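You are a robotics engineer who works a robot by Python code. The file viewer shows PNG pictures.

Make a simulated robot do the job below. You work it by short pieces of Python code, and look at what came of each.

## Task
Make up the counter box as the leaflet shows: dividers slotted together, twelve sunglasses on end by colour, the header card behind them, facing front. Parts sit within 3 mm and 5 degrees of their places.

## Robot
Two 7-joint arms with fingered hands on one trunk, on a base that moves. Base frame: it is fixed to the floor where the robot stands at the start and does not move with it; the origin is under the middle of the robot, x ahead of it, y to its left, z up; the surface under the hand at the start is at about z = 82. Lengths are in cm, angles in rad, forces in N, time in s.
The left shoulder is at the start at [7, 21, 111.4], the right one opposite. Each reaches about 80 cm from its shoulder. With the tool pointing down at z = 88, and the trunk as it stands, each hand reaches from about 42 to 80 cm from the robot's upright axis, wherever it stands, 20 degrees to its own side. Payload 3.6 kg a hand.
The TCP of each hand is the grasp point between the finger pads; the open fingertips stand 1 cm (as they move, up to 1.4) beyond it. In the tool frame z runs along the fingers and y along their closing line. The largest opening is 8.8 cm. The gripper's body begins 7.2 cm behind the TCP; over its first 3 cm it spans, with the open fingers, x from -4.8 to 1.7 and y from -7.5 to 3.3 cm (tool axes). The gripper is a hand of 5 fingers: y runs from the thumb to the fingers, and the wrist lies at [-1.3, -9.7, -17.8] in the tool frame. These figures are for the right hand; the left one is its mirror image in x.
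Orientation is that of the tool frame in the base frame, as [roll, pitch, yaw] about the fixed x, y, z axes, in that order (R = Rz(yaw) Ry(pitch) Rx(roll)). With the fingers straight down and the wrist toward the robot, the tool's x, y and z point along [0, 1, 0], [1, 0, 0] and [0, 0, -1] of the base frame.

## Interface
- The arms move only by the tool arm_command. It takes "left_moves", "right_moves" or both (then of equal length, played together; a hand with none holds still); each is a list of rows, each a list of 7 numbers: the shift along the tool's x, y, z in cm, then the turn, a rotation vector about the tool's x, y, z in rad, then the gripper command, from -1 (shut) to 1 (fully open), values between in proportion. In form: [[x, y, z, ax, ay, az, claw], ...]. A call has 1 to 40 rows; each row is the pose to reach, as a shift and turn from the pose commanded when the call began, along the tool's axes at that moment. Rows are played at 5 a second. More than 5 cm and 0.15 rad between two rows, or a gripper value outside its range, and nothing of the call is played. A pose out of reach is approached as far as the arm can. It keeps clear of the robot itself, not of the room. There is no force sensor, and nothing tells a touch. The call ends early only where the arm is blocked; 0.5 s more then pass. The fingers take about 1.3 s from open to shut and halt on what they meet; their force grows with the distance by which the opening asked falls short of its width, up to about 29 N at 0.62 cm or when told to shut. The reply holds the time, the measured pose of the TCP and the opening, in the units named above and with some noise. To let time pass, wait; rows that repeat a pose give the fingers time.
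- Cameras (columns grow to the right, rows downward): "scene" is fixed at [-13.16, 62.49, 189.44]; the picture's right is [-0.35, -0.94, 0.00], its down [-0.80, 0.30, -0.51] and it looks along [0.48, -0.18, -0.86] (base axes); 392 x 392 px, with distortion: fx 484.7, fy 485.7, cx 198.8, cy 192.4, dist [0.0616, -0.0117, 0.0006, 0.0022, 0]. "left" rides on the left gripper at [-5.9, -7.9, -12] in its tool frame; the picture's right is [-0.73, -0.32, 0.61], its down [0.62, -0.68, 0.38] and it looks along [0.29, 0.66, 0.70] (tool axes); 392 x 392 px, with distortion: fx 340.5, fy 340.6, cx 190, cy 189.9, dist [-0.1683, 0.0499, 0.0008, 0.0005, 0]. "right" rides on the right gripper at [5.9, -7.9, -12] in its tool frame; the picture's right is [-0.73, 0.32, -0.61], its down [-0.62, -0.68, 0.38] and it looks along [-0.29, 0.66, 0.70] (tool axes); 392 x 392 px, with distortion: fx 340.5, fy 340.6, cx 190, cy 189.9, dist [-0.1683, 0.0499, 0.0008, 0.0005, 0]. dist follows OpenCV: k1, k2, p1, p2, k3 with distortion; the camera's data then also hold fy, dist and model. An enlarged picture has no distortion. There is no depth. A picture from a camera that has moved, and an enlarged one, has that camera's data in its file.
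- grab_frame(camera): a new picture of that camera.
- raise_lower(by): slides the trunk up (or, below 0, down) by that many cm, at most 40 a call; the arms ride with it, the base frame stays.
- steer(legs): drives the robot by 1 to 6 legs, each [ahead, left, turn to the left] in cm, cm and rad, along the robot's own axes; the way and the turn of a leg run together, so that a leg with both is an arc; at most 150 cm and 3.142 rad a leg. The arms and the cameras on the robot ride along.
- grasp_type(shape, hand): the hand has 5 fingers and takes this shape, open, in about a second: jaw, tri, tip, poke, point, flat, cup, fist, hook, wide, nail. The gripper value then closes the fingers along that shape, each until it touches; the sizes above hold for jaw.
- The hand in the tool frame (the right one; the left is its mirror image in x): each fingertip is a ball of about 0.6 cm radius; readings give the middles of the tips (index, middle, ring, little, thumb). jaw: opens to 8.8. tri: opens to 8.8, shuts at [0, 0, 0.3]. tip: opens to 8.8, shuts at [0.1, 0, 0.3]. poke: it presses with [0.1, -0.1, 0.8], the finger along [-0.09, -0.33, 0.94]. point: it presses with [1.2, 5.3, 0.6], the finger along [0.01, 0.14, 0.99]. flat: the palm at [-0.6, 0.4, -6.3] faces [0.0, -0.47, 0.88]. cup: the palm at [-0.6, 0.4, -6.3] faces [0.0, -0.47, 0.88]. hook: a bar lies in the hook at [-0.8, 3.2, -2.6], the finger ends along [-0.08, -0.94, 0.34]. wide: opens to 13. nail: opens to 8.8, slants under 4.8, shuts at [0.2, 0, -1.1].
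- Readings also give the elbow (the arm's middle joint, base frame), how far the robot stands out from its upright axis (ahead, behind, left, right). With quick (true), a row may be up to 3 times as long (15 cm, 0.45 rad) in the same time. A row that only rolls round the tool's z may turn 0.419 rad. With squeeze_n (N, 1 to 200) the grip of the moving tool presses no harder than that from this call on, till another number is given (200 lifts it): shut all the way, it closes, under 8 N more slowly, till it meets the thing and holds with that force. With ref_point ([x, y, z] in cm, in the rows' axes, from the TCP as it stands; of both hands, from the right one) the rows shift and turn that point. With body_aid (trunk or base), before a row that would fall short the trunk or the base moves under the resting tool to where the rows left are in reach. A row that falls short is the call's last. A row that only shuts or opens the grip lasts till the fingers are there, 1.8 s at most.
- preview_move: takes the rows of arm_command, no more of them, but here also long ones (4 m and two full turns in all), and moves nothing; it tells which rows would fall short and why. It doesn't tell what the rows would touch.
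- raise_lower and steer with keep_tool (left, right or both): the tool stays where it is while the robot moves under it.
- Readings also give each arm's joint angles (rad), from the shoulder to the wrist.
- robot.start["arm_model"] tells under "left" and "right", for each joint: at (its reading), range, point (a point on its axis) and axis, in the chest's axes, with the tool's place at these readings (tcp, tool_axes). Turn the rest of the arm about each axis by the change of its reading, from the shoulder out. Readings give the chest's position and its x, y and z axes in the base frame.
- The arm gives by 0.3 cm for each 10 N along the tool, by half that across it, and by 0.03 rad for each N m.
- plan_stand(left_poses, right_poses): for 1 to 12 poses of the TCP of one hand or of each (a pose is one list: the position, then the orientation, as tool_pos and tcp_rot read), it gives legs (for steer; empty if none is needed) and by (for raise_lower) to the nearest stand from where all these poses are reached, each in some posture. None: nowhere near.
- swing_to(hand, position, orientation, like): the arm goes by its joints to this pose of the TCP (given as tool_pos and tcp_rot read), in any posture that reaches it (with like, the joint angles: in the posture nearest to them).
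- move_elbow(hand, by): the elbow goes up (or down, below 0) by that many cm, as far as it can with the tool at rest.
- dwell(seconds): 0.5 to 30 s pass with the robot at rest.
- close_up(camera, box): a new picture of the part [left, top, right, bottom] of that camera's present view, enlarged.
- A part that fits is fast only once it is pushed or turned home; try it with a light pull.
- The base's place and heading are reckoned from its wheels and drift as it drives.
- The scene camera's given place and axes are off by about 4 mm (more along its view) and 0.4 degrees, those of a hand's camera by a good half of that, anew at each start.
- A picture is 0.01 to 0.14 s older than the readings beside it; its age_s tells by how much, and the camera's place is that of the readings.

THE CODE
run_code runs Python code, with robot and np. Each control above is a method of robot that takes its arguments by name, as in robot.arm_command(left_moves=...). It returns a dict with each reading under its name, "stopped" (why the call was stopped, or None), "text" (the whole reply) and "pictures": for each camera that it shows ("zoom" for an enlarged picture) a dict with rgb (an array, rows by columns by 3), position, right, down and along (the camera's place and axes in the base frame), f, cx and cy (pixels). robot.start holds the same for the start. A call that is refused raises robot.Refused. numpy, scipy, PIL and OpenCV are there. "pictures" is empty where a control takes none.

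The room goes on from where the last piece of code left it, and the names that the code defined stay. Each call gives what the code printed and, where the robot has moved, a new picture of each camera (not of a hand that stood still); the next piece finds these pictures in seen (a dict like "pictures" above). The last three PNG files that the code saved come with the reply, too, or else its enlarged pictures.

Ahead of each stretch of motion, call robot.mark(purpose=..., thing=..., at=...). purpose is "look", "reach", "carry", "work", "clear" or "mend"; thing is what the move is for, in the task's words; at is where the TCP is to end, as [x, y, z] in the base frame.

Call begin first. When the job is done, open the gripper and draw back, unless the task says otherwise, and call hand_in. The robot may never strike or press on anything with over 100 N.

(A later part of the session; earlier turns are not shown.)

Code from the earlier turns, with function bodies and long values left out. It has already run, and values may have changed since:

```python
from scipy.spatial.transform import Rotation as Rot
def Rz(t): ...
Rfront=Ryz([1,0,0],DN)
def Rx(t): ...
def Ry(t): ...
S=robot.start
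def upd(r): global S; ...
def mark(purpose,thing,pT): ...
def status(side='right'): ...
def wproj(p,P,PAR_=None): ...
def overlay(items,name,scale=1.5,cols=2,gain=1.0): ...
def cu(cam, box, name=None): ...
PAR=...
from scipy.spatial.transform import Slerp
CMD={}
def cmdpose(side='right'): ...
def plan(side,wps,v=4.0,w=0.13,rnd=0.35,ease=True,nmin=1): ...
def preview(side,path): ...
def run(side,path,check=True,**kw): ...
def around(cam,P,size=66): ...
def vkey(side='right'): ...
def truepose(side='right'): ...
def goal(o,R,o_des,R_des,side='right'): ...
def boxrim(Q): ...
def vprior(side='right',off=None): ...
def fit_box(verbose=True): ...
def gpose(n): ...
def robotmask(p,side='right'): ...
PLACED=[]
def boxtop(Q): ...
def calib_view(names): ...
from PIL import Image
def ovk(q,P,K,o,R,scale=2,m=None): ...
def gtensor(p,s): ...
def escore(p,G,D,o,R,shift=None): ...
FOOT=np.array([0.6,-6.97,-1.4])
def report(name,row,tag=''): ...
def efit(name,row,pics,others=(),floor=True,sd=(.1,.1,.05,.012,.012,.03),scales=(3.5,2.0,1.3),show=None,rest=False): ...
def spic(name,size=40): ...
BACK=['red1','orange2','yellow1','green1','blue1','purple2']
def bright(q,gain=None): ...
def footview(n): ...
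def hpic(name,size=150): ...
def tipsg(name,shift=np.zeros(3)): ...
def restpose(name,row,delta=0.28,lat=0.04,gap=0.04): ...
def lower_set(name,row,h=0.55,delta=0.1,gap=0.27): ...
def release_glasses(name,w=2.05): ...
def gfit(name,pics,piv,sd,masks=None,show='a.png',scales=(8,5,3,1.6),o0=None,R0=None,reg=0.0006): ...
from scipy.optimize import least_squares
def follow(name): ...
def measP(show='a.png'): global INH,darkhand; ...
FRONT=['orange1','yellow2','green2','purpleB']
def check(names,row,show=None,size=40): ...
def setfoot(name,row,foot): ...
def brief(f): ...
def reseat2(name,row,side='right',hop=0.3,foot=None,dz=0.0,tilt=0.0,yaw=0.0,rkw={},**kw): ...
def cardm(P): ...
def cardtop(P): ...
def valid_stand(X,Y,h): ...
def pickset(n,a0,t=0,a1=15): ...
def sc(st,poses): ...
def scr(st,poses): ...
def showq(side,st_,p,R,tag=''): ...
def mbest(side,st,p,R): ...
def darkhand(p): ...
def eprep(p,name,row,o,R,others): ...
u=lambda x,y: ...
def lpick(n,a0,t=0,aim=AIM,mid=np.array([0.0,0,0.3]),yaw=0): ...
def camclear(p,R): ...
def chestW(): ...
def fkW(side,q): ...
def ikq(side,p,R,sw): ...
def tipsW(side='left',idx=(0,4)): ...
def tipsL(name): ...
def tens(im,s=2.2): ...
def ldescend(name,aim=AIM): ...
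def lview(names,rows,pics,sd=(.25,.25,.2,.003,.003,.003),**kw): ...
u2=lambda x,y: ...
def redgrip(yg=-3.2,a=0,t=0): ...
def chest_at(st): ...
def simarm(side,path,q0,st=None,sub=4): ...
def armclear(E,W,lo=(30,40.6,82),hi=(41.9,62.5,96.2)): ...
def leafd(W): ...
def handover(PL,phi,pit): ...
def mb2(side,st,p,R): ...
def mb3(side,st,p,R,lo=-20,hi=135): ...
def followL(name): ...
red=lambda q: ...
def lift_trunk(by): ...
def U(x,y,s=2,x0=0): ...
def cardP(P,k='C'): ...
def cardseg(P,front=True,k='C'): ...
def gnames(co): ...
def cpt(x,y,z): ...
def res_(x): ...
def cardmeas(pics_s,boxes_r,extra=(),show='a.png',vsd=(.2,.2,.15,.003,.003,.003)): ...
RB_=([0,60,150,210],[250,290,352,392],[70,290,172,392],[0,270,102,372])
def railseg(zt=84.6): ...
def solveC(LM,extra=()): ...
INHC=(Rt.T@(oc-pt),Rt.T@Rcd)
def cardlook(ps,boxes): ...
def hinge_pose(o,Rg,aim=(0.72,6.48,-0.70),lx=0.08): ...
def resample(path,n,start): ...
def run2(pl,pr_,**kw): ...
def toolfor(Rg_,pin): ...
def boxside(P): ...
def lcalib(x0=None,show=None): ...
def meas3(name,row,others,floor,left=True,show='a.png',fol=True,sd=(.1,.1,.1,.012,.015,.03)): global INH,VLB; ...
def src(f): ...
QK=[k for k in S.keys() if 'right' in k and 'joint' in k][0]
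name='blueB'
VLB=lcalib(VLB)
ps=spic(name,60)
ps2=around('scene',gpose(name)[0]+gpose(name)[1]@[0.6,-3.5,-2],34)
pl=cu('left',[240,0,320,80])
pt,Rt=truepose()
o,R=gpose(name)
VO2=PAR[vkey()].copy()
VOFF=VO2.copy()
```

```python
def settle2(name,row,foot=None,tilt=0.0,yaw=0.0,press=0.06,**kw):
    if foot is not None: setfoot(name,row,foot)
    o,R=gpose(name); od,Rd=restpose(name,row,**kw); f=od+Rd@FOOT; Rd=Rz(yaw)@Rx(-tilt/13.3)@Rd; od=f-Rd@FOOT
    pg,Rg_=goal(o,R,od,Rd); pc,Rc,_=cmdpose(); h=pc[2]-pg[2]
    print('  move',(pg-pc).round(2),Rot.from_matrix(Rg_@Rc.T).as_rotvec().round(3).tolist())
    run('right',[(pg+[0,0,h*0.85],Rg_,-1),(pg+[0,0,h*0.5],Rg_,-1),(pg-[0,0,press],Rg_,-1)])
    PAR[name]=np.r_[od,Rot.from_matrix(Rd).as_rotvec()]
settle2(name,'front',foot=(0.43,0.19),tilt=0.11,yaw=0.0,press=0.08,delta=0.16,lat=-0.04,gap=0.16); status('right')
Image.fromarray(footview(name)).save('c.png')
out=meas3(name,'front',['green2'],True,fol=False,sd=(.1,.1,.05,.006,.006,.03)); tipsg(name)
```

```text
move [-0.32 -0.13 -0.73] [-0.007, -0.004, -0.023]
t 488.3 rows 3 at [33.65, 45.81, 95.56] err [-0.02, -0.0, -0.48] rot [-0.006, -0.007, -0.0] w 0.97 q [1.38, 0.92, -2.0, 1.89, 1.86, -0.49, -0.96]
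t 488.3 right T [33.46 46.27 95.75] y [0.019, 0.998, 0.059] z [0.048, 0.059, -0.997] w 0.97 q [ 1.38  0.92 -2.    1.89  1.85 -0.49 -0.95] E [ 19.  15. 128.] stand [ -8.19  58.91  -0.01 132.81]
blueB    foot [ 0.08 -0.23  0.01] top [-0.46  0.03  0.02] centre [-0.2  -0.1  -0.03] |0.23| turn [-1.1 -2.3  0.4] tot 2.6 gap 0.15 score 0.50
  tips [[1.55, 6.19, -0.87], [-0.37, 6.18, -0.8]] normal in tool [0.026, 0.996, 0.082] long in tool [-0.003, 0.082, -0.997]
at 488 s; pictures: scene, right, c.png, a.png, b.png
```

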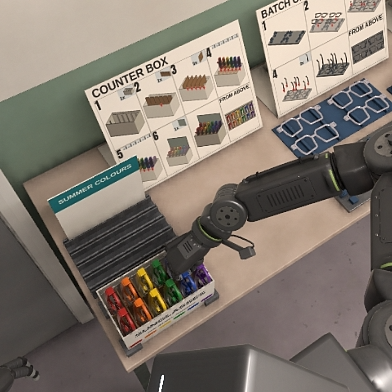

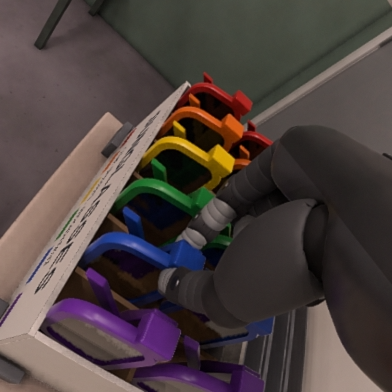

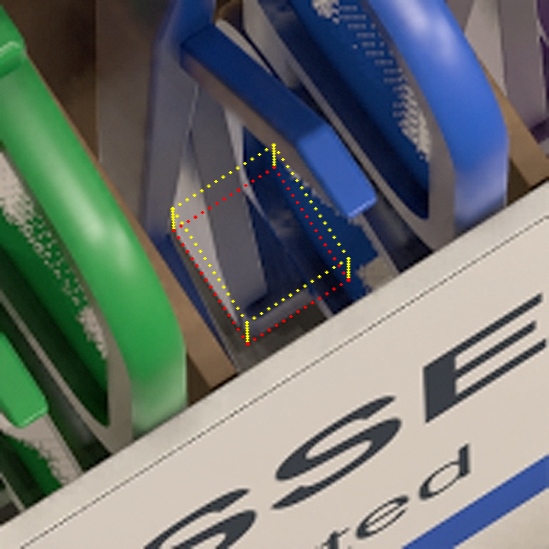

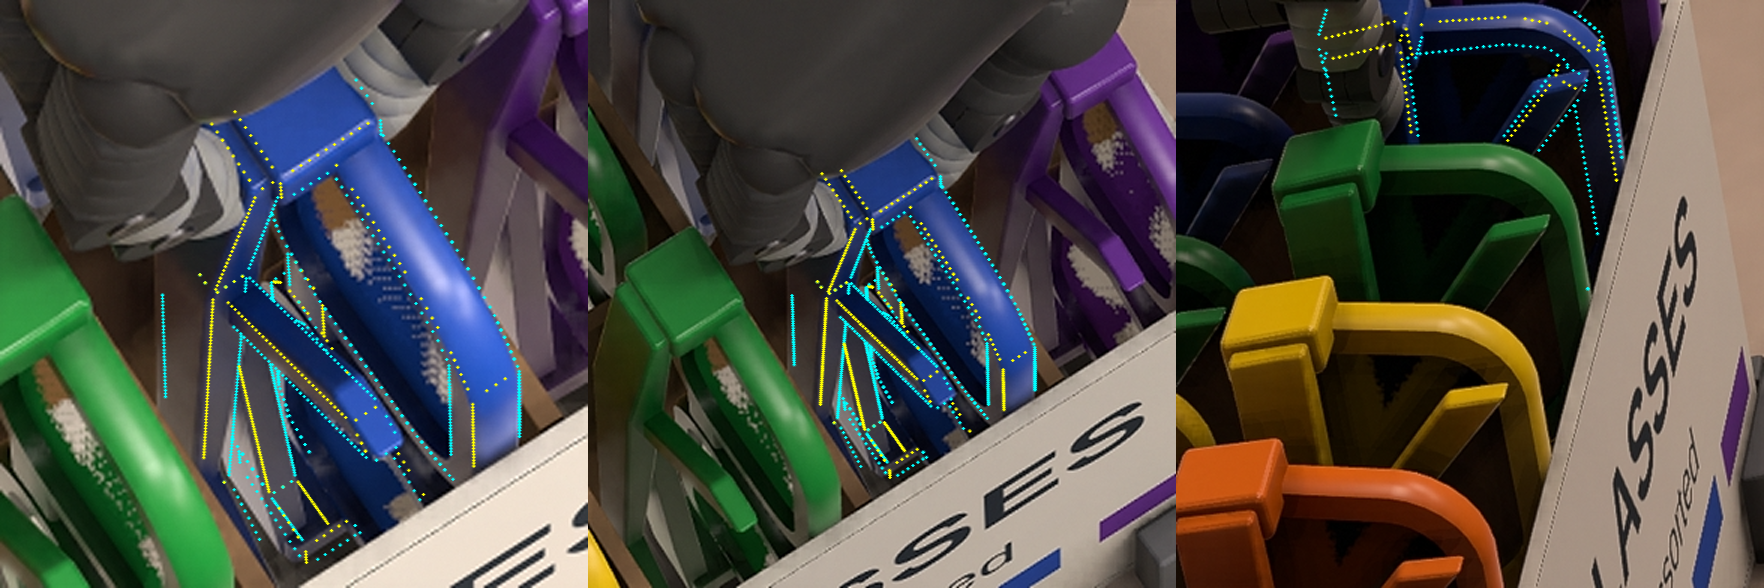

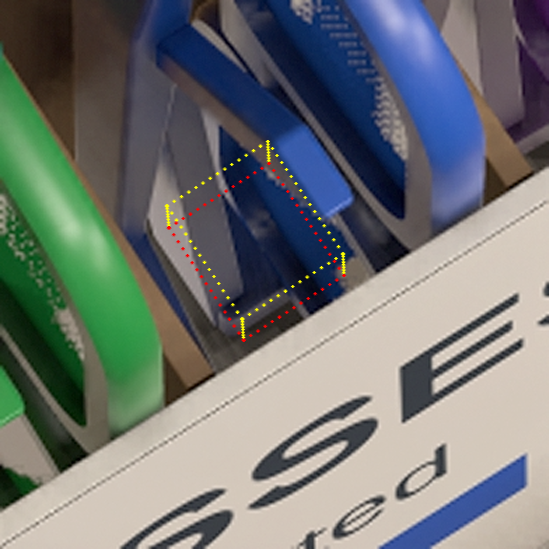

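```python
setfoot(name,'front',(0.16,-0.04)); report(name,'front')
PAR[vkey('left')]=VLB
def zscan(n,row,q,oth):
    o,R=gpose(n); G=gtensor(q,1.5); D=eprep(q,n,row,o,R,oth); zs=np.arange(-0.4,0.41,0.02)
    sc=[escore(q,G,D,o+[0,0,z],R) for z in zs]; return round(zs[int(np.argmax(sc))],2),round(max(sc),2),D
IM=[]
for n,oth in [('blueB',['green2']),('green2',['yellow2']),('yellow2',['orange1'])]:
    o,R=gpose(n); q=bright(around('left',o+R@[1,5.0,-2.2],46)); z,s,D=zscan(n,'front',q,oth); print(n,z,s); IM.append(ovk(q,D[0],D[3],o,R,1.5))
Image.fromarray(np.hstack(IM)).save('a.png')
```

```text
blueB    foot [ 0.16 -0.04  0.01] top [-0.46  0.03  0.02] centre [-0.17 -0.01 -0.03] |0.17| turn [-0.3 -2.7  0.3] tot 2.7 gap 0.17 
blueB -0.12 0.43
green2 -0.12 0.57
yellow2 -0.14 0.6
at 488 s; pictures: a.png
```

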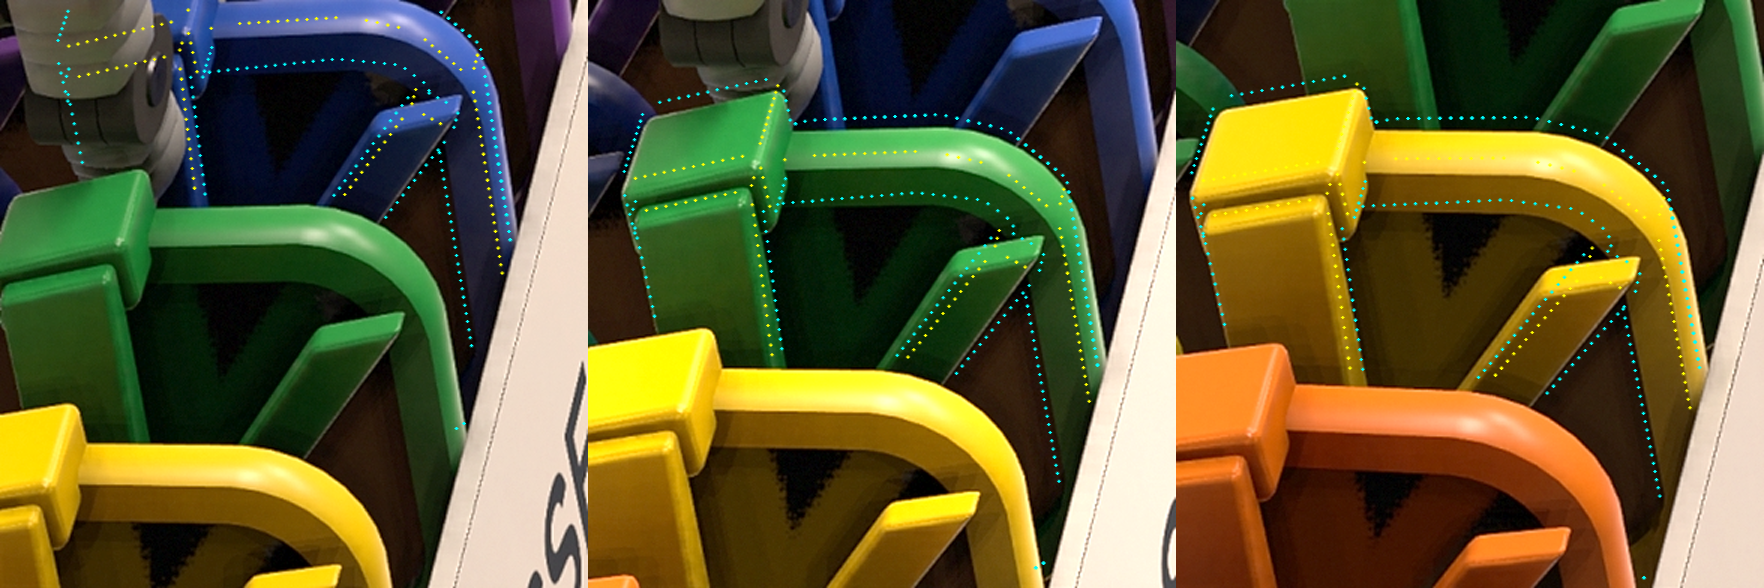

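```python
pc=release_glasses(name,1.78); status('right')
out,ims=efit(name,'front',[spic(name,30),spic(name,44)],others=['green2'],floor=True,sd=(.08,.08,.05,.004,.004,.02),scales=(2.5,1.8,1.3))
Image.fromarray(np.hstack(ims+[np.array(Image.fromarray(bright(hpic(name,110))['rgb']).resize((588,588)))])).save('a.png'); Image.fromarray(footview(name)).save('b.png'); tipsg(name)
```

```text
t 489.7 rows 1 at [33.65, 45.82, 95.55] err [-0.01, 0.01, -0.49] rot [-0.006, -0.007, -0.0] w 1.75 q [1.38, 0.92, -2.0, 1.88, 1.86, -0.49, -0.96]
t 489.7 right T [33.46 46.28 95.74] y [0.019, 0.998, 0.059] z [0.048, 0.059, -0.997] w 1.75 q [ 1.38  0.92 -2.    1.89  1.85 -0.49 -0.95] E [ 19.  15. 128.] stand [ -8.2   58.91  -0.01 132.81]
blueB    foot [ 0.18 -0.21  0.01] top [-0.51 -0.11  0.02] centre [-0.18 -0.15 -0.04] |0.23| turn [-0.5 -3.  -0.6] tot 3.1 gap 0.13 score 0.54
  tips [[2.45, 6.13, -0.62], [-0.59, 6.0, -0.67]] normal in tool [0.008, 0.998, 0.067] long in tool [0.005, 0.067, -0.998]
at 490 s; pictures: scene, right, a.png, b.png
```

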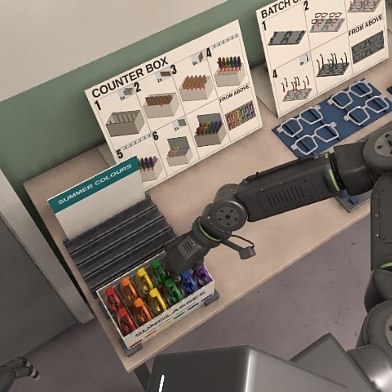

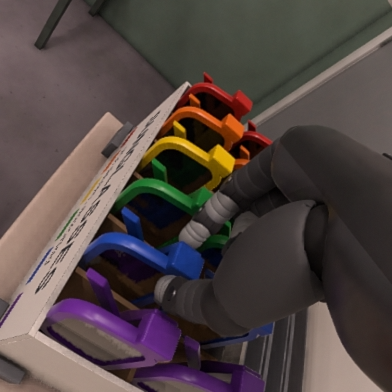

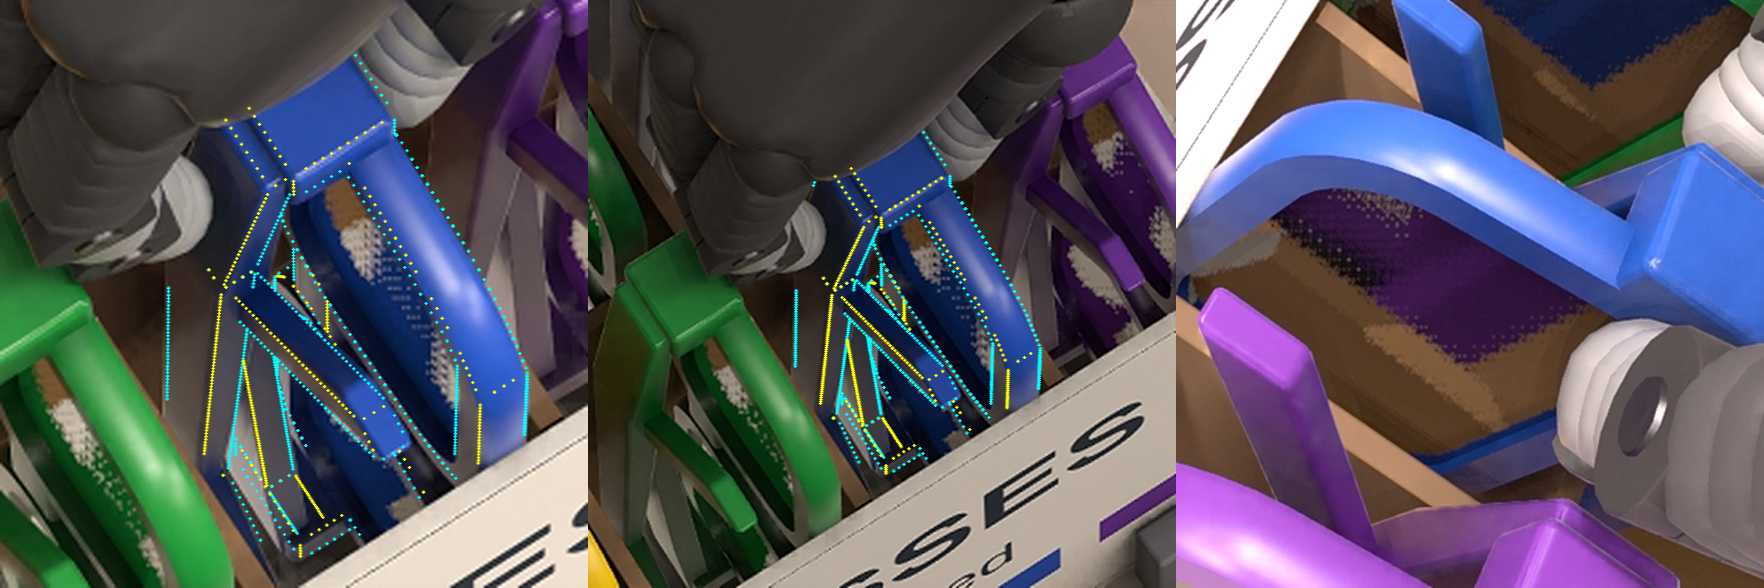

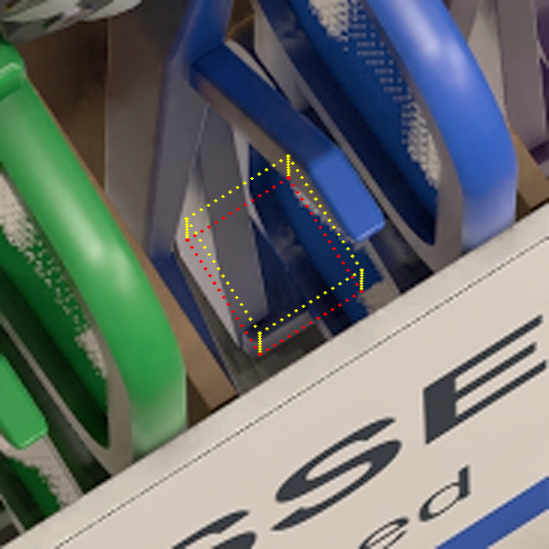

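```python
FRONT.append('blueB') if 'blueB' not in FRONT else None
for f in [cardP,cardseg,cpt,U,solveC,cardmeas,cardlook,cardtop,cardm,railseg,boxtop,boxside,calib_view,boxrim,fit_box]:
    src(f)
print(PAR['C'],INHC,RB_,Rfront)
```

```text
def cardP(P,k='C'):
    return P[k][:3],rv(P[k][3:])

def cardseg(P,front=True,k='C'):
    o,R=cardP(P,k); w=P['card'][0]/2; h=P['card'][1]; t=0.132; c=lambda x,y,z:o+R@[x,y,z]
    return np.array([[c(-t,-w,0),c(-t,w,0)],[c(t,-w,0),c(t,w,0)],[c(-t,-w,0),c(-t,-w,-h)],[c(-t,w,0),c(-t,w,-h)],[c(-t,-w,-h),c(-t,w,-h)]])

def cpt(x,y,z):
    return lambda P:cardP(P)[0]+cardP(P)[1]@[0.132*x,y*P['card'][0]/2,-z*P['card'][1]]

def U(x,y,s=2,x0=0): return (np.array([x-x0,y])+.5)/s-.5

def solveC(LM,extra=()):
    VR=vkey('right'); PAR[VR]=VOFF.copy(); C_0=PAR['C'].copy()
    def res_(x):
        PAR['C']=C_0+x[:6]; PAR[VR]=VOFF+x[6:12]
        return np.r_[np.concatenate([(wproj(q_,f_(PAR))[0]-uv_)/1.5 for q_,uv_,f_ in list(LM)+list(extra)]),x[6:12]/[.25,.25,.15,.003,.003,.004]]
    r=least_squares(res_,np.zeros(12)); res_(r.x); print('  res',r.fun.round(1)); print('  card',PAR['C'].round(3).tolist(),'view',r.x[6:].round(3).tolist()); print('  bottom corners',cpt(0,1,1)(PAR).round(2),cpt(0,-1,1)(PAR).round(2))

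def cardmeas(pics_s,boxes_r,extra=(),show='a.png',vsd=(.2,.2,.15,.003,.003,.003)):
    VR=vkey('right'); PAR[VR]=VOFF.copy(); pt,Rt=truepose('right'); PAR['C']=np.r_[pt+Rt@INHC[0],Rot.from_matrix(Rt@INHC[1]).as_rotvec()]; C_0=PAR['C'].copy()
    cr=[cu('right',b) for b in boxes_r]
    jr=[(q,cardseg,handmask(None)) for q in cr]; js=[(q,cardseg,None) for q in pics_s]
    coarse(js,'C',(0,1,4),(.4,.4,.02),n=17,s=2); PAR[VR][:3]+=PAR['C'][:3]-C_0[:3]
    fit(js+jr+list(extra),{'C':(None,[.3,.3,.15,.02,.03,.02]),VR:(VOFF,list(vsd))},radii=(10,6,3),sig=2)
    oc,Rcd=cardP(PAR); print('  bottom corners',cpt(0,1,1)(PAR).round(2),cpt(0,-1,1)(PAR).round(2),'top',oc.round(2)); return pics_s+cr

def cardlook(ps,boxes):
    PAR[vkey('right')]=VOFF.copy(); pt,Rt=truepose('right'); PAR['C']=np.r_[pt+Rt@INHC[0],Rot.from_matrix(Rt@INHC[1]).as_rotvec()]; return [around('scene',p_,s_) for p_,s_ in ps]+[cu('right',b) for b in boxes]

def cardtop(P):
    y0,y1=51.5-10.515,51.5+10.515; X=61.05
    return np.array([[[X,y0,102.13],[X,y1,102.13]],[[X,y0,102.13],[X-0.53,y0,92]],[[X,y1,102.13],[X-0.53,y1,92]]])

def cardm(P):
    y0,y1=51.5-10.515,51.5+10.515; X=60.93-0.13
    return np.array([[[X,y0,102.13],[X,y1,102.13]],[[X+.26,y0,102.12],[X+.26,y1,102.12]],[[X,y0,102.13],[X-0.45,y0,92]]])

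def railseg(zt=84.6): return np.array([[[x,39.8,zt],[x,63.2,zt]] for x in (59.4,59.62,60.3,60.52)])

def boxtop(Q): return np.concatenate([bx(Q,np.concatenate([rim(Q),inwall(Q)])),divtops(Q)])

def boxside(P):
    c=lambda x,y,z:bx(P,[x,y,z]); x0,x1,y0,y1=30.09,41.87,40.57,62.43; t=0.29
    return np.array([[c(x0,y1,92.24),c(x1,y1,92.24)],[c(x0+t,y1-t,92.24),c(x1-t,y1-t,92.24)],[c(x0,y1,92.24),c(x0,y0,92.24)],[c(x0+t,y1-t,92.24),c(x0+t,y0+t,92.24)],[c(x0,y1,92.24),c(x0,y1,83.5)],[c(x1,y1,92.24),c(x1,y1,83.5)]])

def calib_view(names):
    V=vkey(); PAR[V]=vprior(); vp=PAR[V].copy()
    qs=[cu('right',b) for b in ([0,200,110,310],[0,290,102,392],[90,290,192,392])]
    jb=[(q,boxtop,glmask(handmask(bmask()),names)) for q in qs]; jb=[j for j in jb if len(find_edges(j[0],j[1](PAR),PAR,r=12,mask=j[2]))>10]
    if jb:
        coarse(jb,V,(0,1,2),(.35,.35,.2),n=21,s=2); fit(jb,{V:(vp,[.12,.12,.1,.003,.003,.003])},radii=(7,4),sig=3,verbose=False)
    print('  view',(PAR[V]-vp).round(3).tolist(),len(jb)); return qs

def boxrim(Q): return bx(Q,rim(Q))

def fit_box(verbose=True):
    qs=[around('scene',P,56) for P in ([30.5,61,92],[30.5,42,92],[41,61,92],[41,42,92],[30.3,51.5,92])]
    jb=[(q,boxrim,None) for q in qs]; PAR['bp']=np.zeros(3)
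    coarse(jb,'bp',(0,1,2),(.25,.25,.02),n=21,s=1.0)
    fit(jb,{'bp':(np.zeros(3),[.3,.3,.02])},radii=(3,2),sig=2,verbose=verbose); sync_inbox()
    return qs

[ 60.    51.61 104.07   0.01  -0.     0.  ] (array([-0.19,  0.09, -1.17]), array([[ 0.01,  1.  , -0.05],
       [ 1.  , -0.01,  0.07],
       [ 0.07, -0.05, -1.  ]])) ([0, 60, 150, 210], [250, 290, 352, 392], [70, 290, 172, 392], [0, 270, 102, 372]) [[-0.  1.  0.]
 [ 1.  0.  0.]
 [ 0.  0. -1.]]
at 490 s; pictures: none, as the robot has not moved
```

```python
print(PAR['card'])
PAR['C']=np.r_[60.8,51.45,102.15,0,0.04,0]
qs=[around('scene',cpt(0,1,0)(PAR),24),around('scene',cpt(0,-1,0)(PAR),24),around('scene',cpt(0,1,0.8)(PAR),30)]
overlay([(q,cardseg(PAR)) for q in qs],'a.png',scale=1.5,gain=1.0)
```

```text
[21.03 19.95]
at 490 s; pictures: a.png
```

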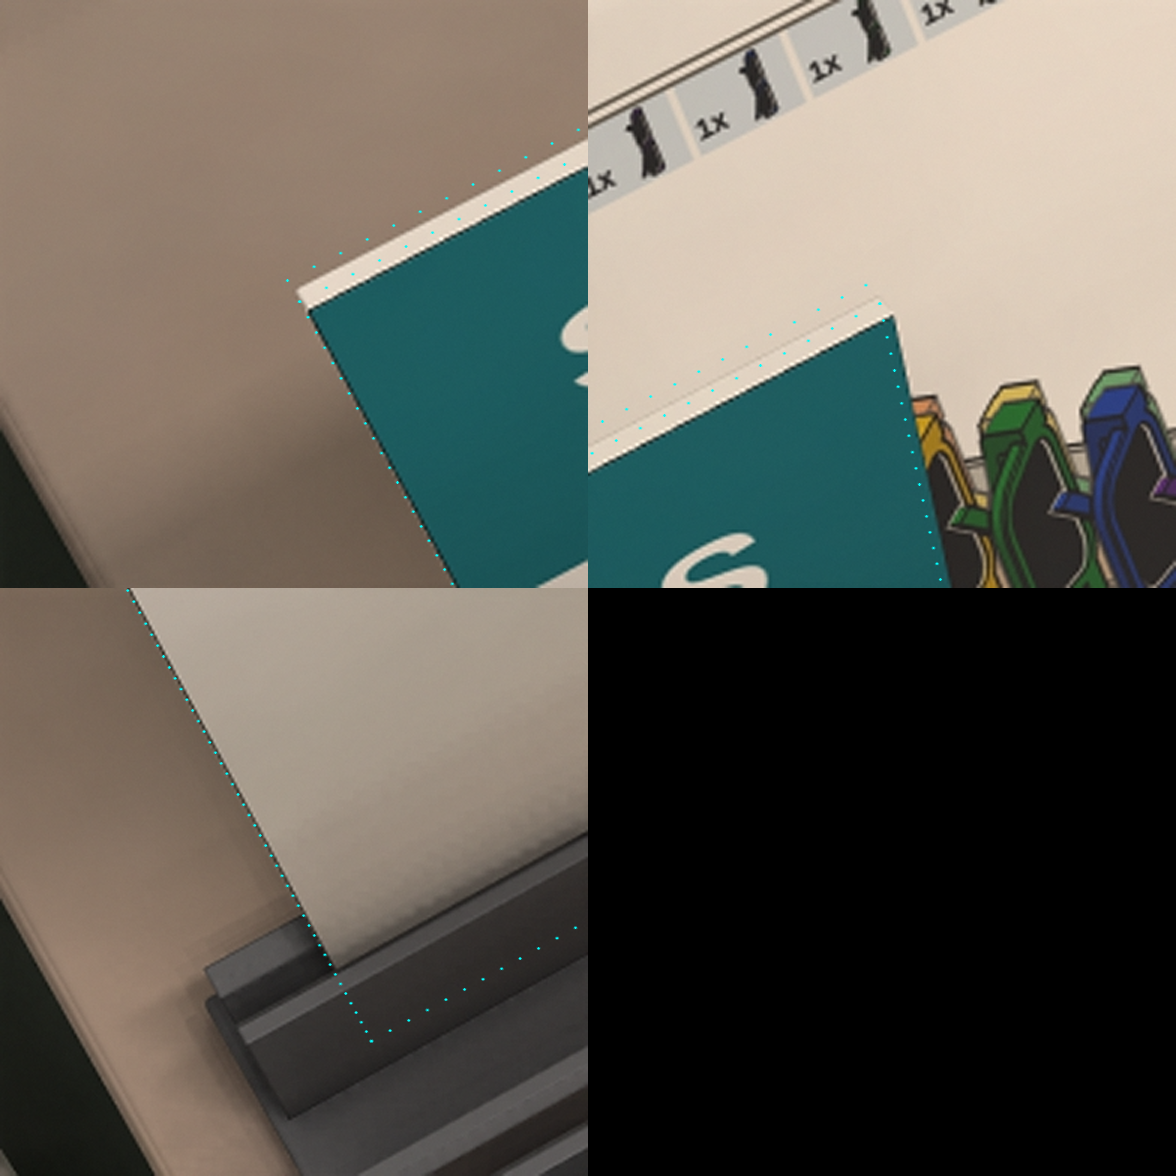

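```python
LM=[(qs[0],U(309,312,1.5),cpt(-1,1,0)),(qs[0],U(297,290,1.5),cpt(1,1,0)),(qs[1],U(892,316,1.5,588),cpt(-1,-1,0)),(qs[1],U(878,296,1.5,588),cpt(1,-1,0))]
def res_(x):
    PAR['C']=np.r_[x[0],x[1],102.15,0,(x[0]-59.96)/19.95,x[2]]
    return np.concatenate([(wproj(q_,f_(PAR))[0]-uv_) for q_,uv_,f_ in LM])
r=least_squares(res_,[60.7,51.45,0]); res_(r.x); print(r.x,r.fun.round(1),PAR['C'])
oc,Rcd=cardP(PAR)
# hand pose for the pinch
Rpk=Ry(0.0)@Rfront; ppk=oc+Rcd@[0,0,-1.15]
pc,Rc,g=cmdpose(); ph=ppk+[0,0,5.0]; sl=Slerp([0,1],Rot.from_matrix([Rc,Rpk]))
wps=[(pc+[0,0,4.0],Rc,None),([42,47.5,104.0],sl(0.4).as_matrix(),None),([53,50.3,107.0],sl(0.85).as_matrix(),None),(ph,Rpk,None)]
path=plan('right',wps,v=[1.8,3.2,3.5,3.0],w=0.145,rnd=0.3)
for a,b,_ in path: print(a.round(1),end=' ')
print(); print(preview('right',path))
full=path+[(ppk,Rpk,0),(ppk+[0,0,11.5],Rpk,0),(np.array([41.3,51.5,112.3]),Rpk,0),(np.array([41.3,51.5,101]),Rpk,0)]
for q_,E,W,e in simarm('right',full,S[QK]): print(q_.round(2),E.round(0),W.round(0),round(e,2),armclear(E,W))
```

```text
[60.64 51.42 -0.  ] [ 0.1 -0.3 -0.1  0.2 -0.  -0.4  0.   0.4] [ 60.64  51.42 102.15   0.     0.03  -0.  ]
[33.7 45.8 96.7] [33.7 45.8 98.4] [34.  45.9 99.9] [ 35.5  46.2 100.9] [ 37.4  46.6 101.8] [ 39.2  46.9 102.7] [ 41.   47.3 103.5] [ 43.   47.8 104.3] [ 45.2  48.3 104.9] [ 47.3  48.9 105.5] [ 49.5  49.4 106. ] [ 51.6  50.  106.6] [ 54.1  50.5 106.8] [ 56.8  50.9 106.5] [ 59.5  51.3 106.1] [ 60.6  51.4 106. ] 
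every row is in reach
[ 1.4   0.92 -1.98  1.9   1.87 -0.51 -0.95] [ 19.  14. 128.] [ 34.  35. 114.] 0.0 14.0
[ 1.44  0.94 -1.98  1.93  1.87 -0.54 -0.91] [ 19.  14. 129.] [ 34.  35. 116.] 0.0 15.6
[ 1.48  0.95 -1.98  1.96  1.86 -0.55 -0.86] [ 19.  13. 130.] [ 34.  35. 117.] 0.0 17.1
[ 1.53  0.94 -2.01  1.96  1.78 -0.5  -0.66] [ 19.  14. 131.] [ 34.  35. 118.] 0.0 18.0
[ 1.59  0.91 -2.05  1.96  1.65 -0.45 -0.4 ] [ 20.  14. 132.] [ 35.  36. 119.] 0.0 18.7
[ 1.63  0.88 -2.07  1.95  1.48 -0.44 -0.1 ] [ 21.  15. 132.] [ 36.  37. 120.] 0.0 19.5
[ 1.64  0.85 -2.05  1.93  1.31 -0.47  0.19] [ 21.  16. 133.] [ 36.  38. 121.] 0.0 20.3
[ 1.62  0.81 -2.    1.91  1.17 -0.54  0.43] [ 22.  16. 133.] [ 37.  39. 122.] 0.0 21.0
[ 1.61  0.77 -1.95  1.86  1.08 -0.61  0.63] [ 23.  18. 132.] [ 38.  41. 122.] 0.0 21.6
[ 1.6   0.71 -1.91  1.8   1.02 -0.7   0.79] [ 24.  19. 132.] [ 40.  42. 123.] 0.0 22.2
[ 1.59  0.65 -1.88  1.73  0.99 -0.78  0.92] [ 25.  21. 132.] [ 41.  44. 124.] 0.0 22.9
[ 1.59  0.57 -1.86  1.65  0.98 -0.86  1.03] [ 26.  23. 132.] [ 43.  46. 124.] 0.0 23.5
[ 1.58  0.49 -1.84  1.53  0.99 -0.91  1.1 ] [ 27.  25. 132.] [ 45.  47. 125.] 0.0 23.9
[ 1.56  0.41 -1.84  1.37  1.02 -0.93  1.11] [ 28.  27. 132.] [ 47.  48. 124.] 0.0 24.0
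[ 1.54  0.31 -1.82  1.19  1.06 -0.93  1.09] [ 29.  30. 131.] [ 50.  50. 124.] 0.0 24.3
[ 1.53  0.27 -1.82  1.1   1.08 -0.94  1.08] [ 30.  31. 131.] [ 51.  50. 124.] 0.0 24.4
[ 1.44  0.23 -1.85  1.02  1.02 -0.85  1.1 ] [ 29.  33. 128.] [ 51.  50. 119.] 0.0 19.8
[ 1.64  0.29 -1.77  1.15  1.16 -1.03  1.02] [ 29.  31. 134.] [ 51.  50. 130.] 0.0 30.2
[ 1.73  0.59 -1.83  2.09  0.94 -1.35  1.62] [ 26.  22. 136.] [ 32.  50. 130.] 0.0 29.4
[ 1.51  0.53 -1.97  1.99  0.65 -1.24  1.74] [ 27.  24. 130.] [ 32.  50. 119.] 0.0 18.1
at 490 s; pictures: scene
```

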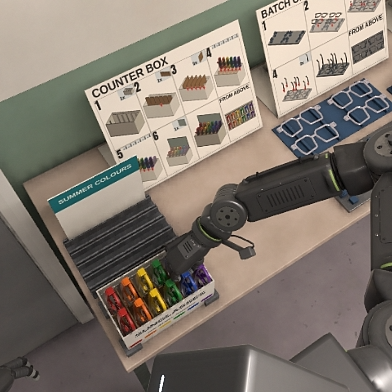

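```python
Rpk=Ry(-0.035)@Rfront; sl=Slerp([0,1],Rot.from_matrix([Rc,Rpk])); ph=ppk+[0,0,5.0]
wps=[(pc+[0,0,4.0],Rc,None),([42,47.5,104.0],sl(0.4).as_matrix(),None),([53,50.3,107.0],sl(0.85).as_matrix(),None),(ph,Rpk,None)]
path=plan('right',wps,v=[1.8,3.2,3.5,3.0],w=0.145,rnd=0.3)
mark('reach','header card',ppk)
run('right',path)
r_=robot.grasp_type(shape='tri',hand='right'); upd(r_); print(CMD['right'][2] if isinstance(CMD['right'],(list,tuple)) else CMD['right'])
status('right')
```

```text
t 493.5 rows 16 at [60.55, 51.64, 105.4] err [-0.05, 0.22, -0.6] rot [-0.01, -0.005, 0.0] w 1.81 q [1.5, 0.29, -1.78, 1.15, 0.96, -0.95, 1.13]
-0.5954545454545723
t 494.4 right T [ 60.53  52.12 105.49] y [0.999, 0.002, 0.039] z [0.039, -0.003, -0.999] w 8.2 q [ 1.5   0.29 -1.78  1.15  0.96 -0.94  1.13] E [ 29.  31. 130.] stand [ -8.2   58.91  -0.01 132.8 ]
at 494 s; pictures: scene, right
```

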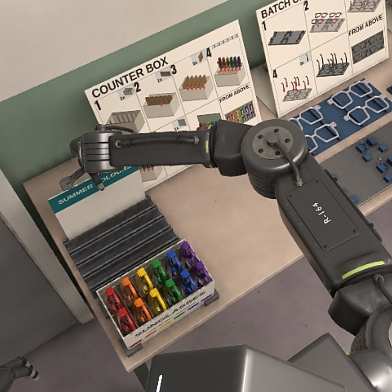

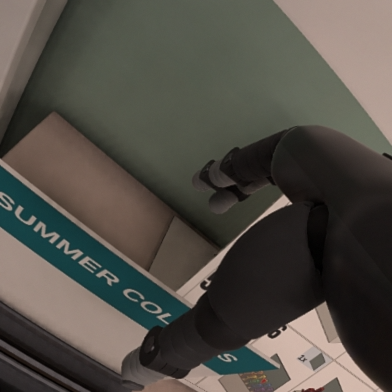

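```python
print(type(CMD['right']),len(CMD['right']))
c_=list(CMD['right']); c_[2]=1.0; CMD['right']=type(CMD['right'])(c_)
bp0=PAR['bp'].copy(); fit_box(False); print('box',bp0,PAR['bp'])
def check2(names,row,show):
    IM=[];FV=[]
    for n in names:
        o=gpose(n)[0]; oth=[m for m in PLACED if m!=n and -1<gpose(m)[0][1]-o[1]<4.5 and gpose(m)[0][0]<o[0]+1]
        out,ims=efit(n,row,[spic(n,36)],others=oth,rest=(row=='back'),sd=(.08,.08,.05,.004,.004,.025),scales=(3,1.8,1.3)); IM.append(ims[0])
    Image.fromarray(np.vstack([np.hstack(IM[i:i+3]) for i in range(0,len(IM),3)])).save(show)
FR=['redB','orange1','yellow2','green2','blueB','purpleB']
check2(FR,'front','a.png'); check2(BACK,'back','b.png')
```

```text
<class 'tuple'> 3
box [-0.04  0.07 -0.  ] [-0.05  0.07 -0.  ]
redB     foot [ 0.39 -0.02  0.  ] top [-0.56  0.03  0.02] centre [-0.11 -0.01 -0.06] |0.13| turn [-0.2 -4.1  0.8] tot 4.2 gap 0.16 score 0.60
orange1  foot [0.32 0.02 0.  ] top [-0.59  0.06  0.02] centre [-0.16  0.03 -0.05] |0.17| turn [-0.1 -3.9  0.9] tot 4.0 gap 0.12 score 0.64
yellow2  foot [0.26 0.06 0.  ] top [-0.57  0.1   0.02] centre [-0.17  0.07 -0.05] |0.19| turn [-0.2 -3.6  0.5] tot 3.6 gap 0.12 score 0.63
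green2   foot [ 0.27 -0.12  0.01] top [-0.51 -0.01  0.02] centre [-0.14 -0.07 -0.04] |0.17| turn [-0.4 -3.3  0.8] tot 3.4 gap 0.17 score 0.56
blueB    foot [ 0.21 -0.2   0.01] top [-0.52 -0.03  0.02] centre [-0.17 -0.12 -0.04] |0.22| turn [-0.7 -3.1  0.7] tot 3.3 gap 0.15 score 0.54
purpleB  foot [ 0.19 -0.08  0.01] top [-0.56  0.07  0.02] centre [-0.19  0.02 -0.04] |0.20| turn [-0.7 -3.2 -1.3] tot 3.6 gap 0.09 score 0.52
red1     foot [0.26 0.1  0.  ] top [-0.79  0.14  0.01] centre [-0.29  0.12 -0.07] |0.32| turn [-0.2 -4.5  0.4] tot 4.5 gap 0.01 score 0.56
orange2  foot [0.37 0.07 0.  ] top [-0.8   0.09  0.01] centre [-0.24  0.09 -0.08] |0.26| turn [-0.1 -5.  -0.2] tot 5.0 gap 0.04 score 0.60
yellow1  foot [0.32 0.06 0.  ] top [-0.77  0.04  0.01] centre [-0.24  0.06 -0.07] |0.26| turn [ 0.1 -4.7 -0.8] tot 4.8 gap 0.04 score 0.57
green1   foot [0.29 0.12 0.  ] top [-0.78  0.2   0.01] centre [-0.26  0.18 -0.07] |0.32| turn [-0.4 -4.6 -1.2] tot 4.8 gap 0.02 score 0.54
blue1    foot [ 0.19 -0.06  0.01] top [-0.7   0.15  0.02] centre [-0.27  0.06 -0.05] |0.28| turn [-0.9 -3.8 -0.3] tot 3.9 gap 0.05 score 0.50
purple2  foot [ 0.18 -0.01  0.01] top [-0.66  0.15  0.02] centre [-0.26  0.06 -0.05] |0.28| turn [-0.7 -3.6  1.3] tot 3.9 gap 0.09 score 0.51
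at 494 s; pictures: a.png, b.png
```

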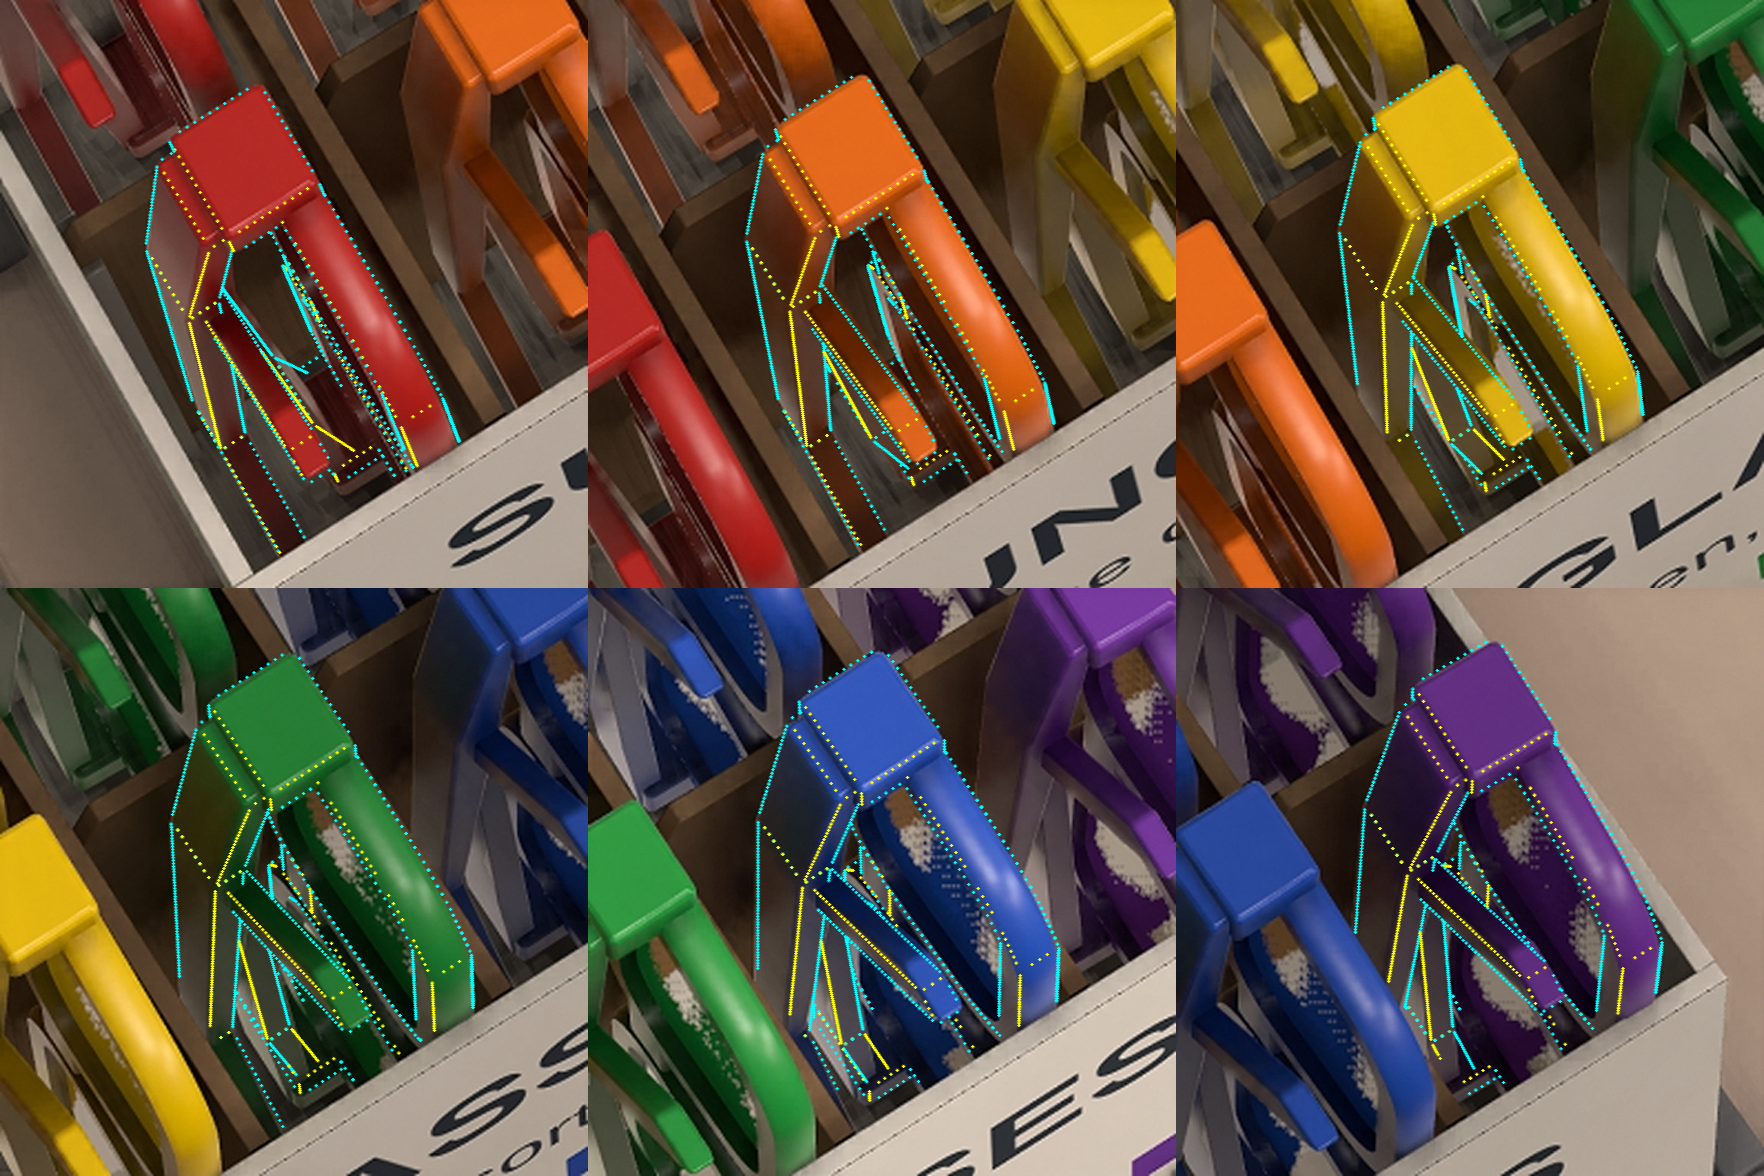

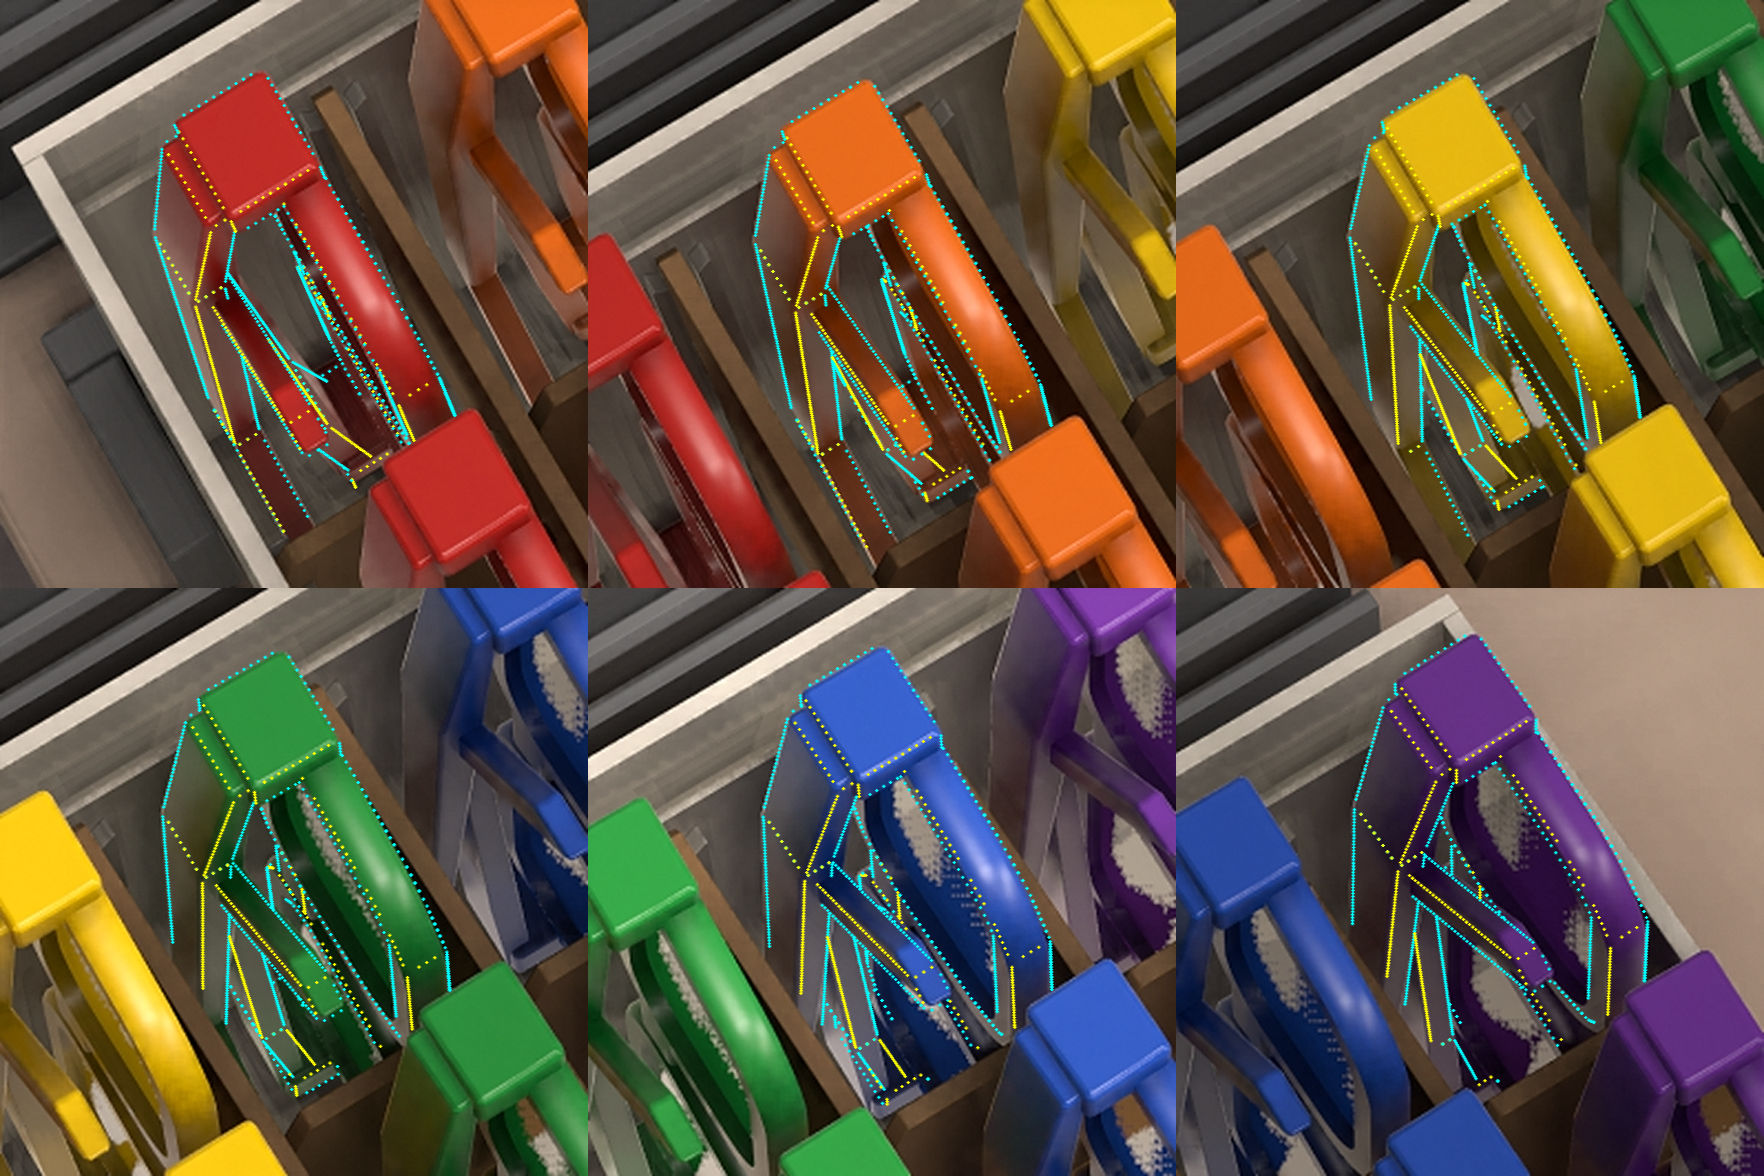

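```python
Image.fromarray(np.vstack([np.hstack([footview(n) for n in ['red1','orange2','yellow1']]),np.hstack([footview(n) for n in ['green1','blue1','purple2']])])).save('a.png')
```

```text
at 494 s; pictures: a.png
```

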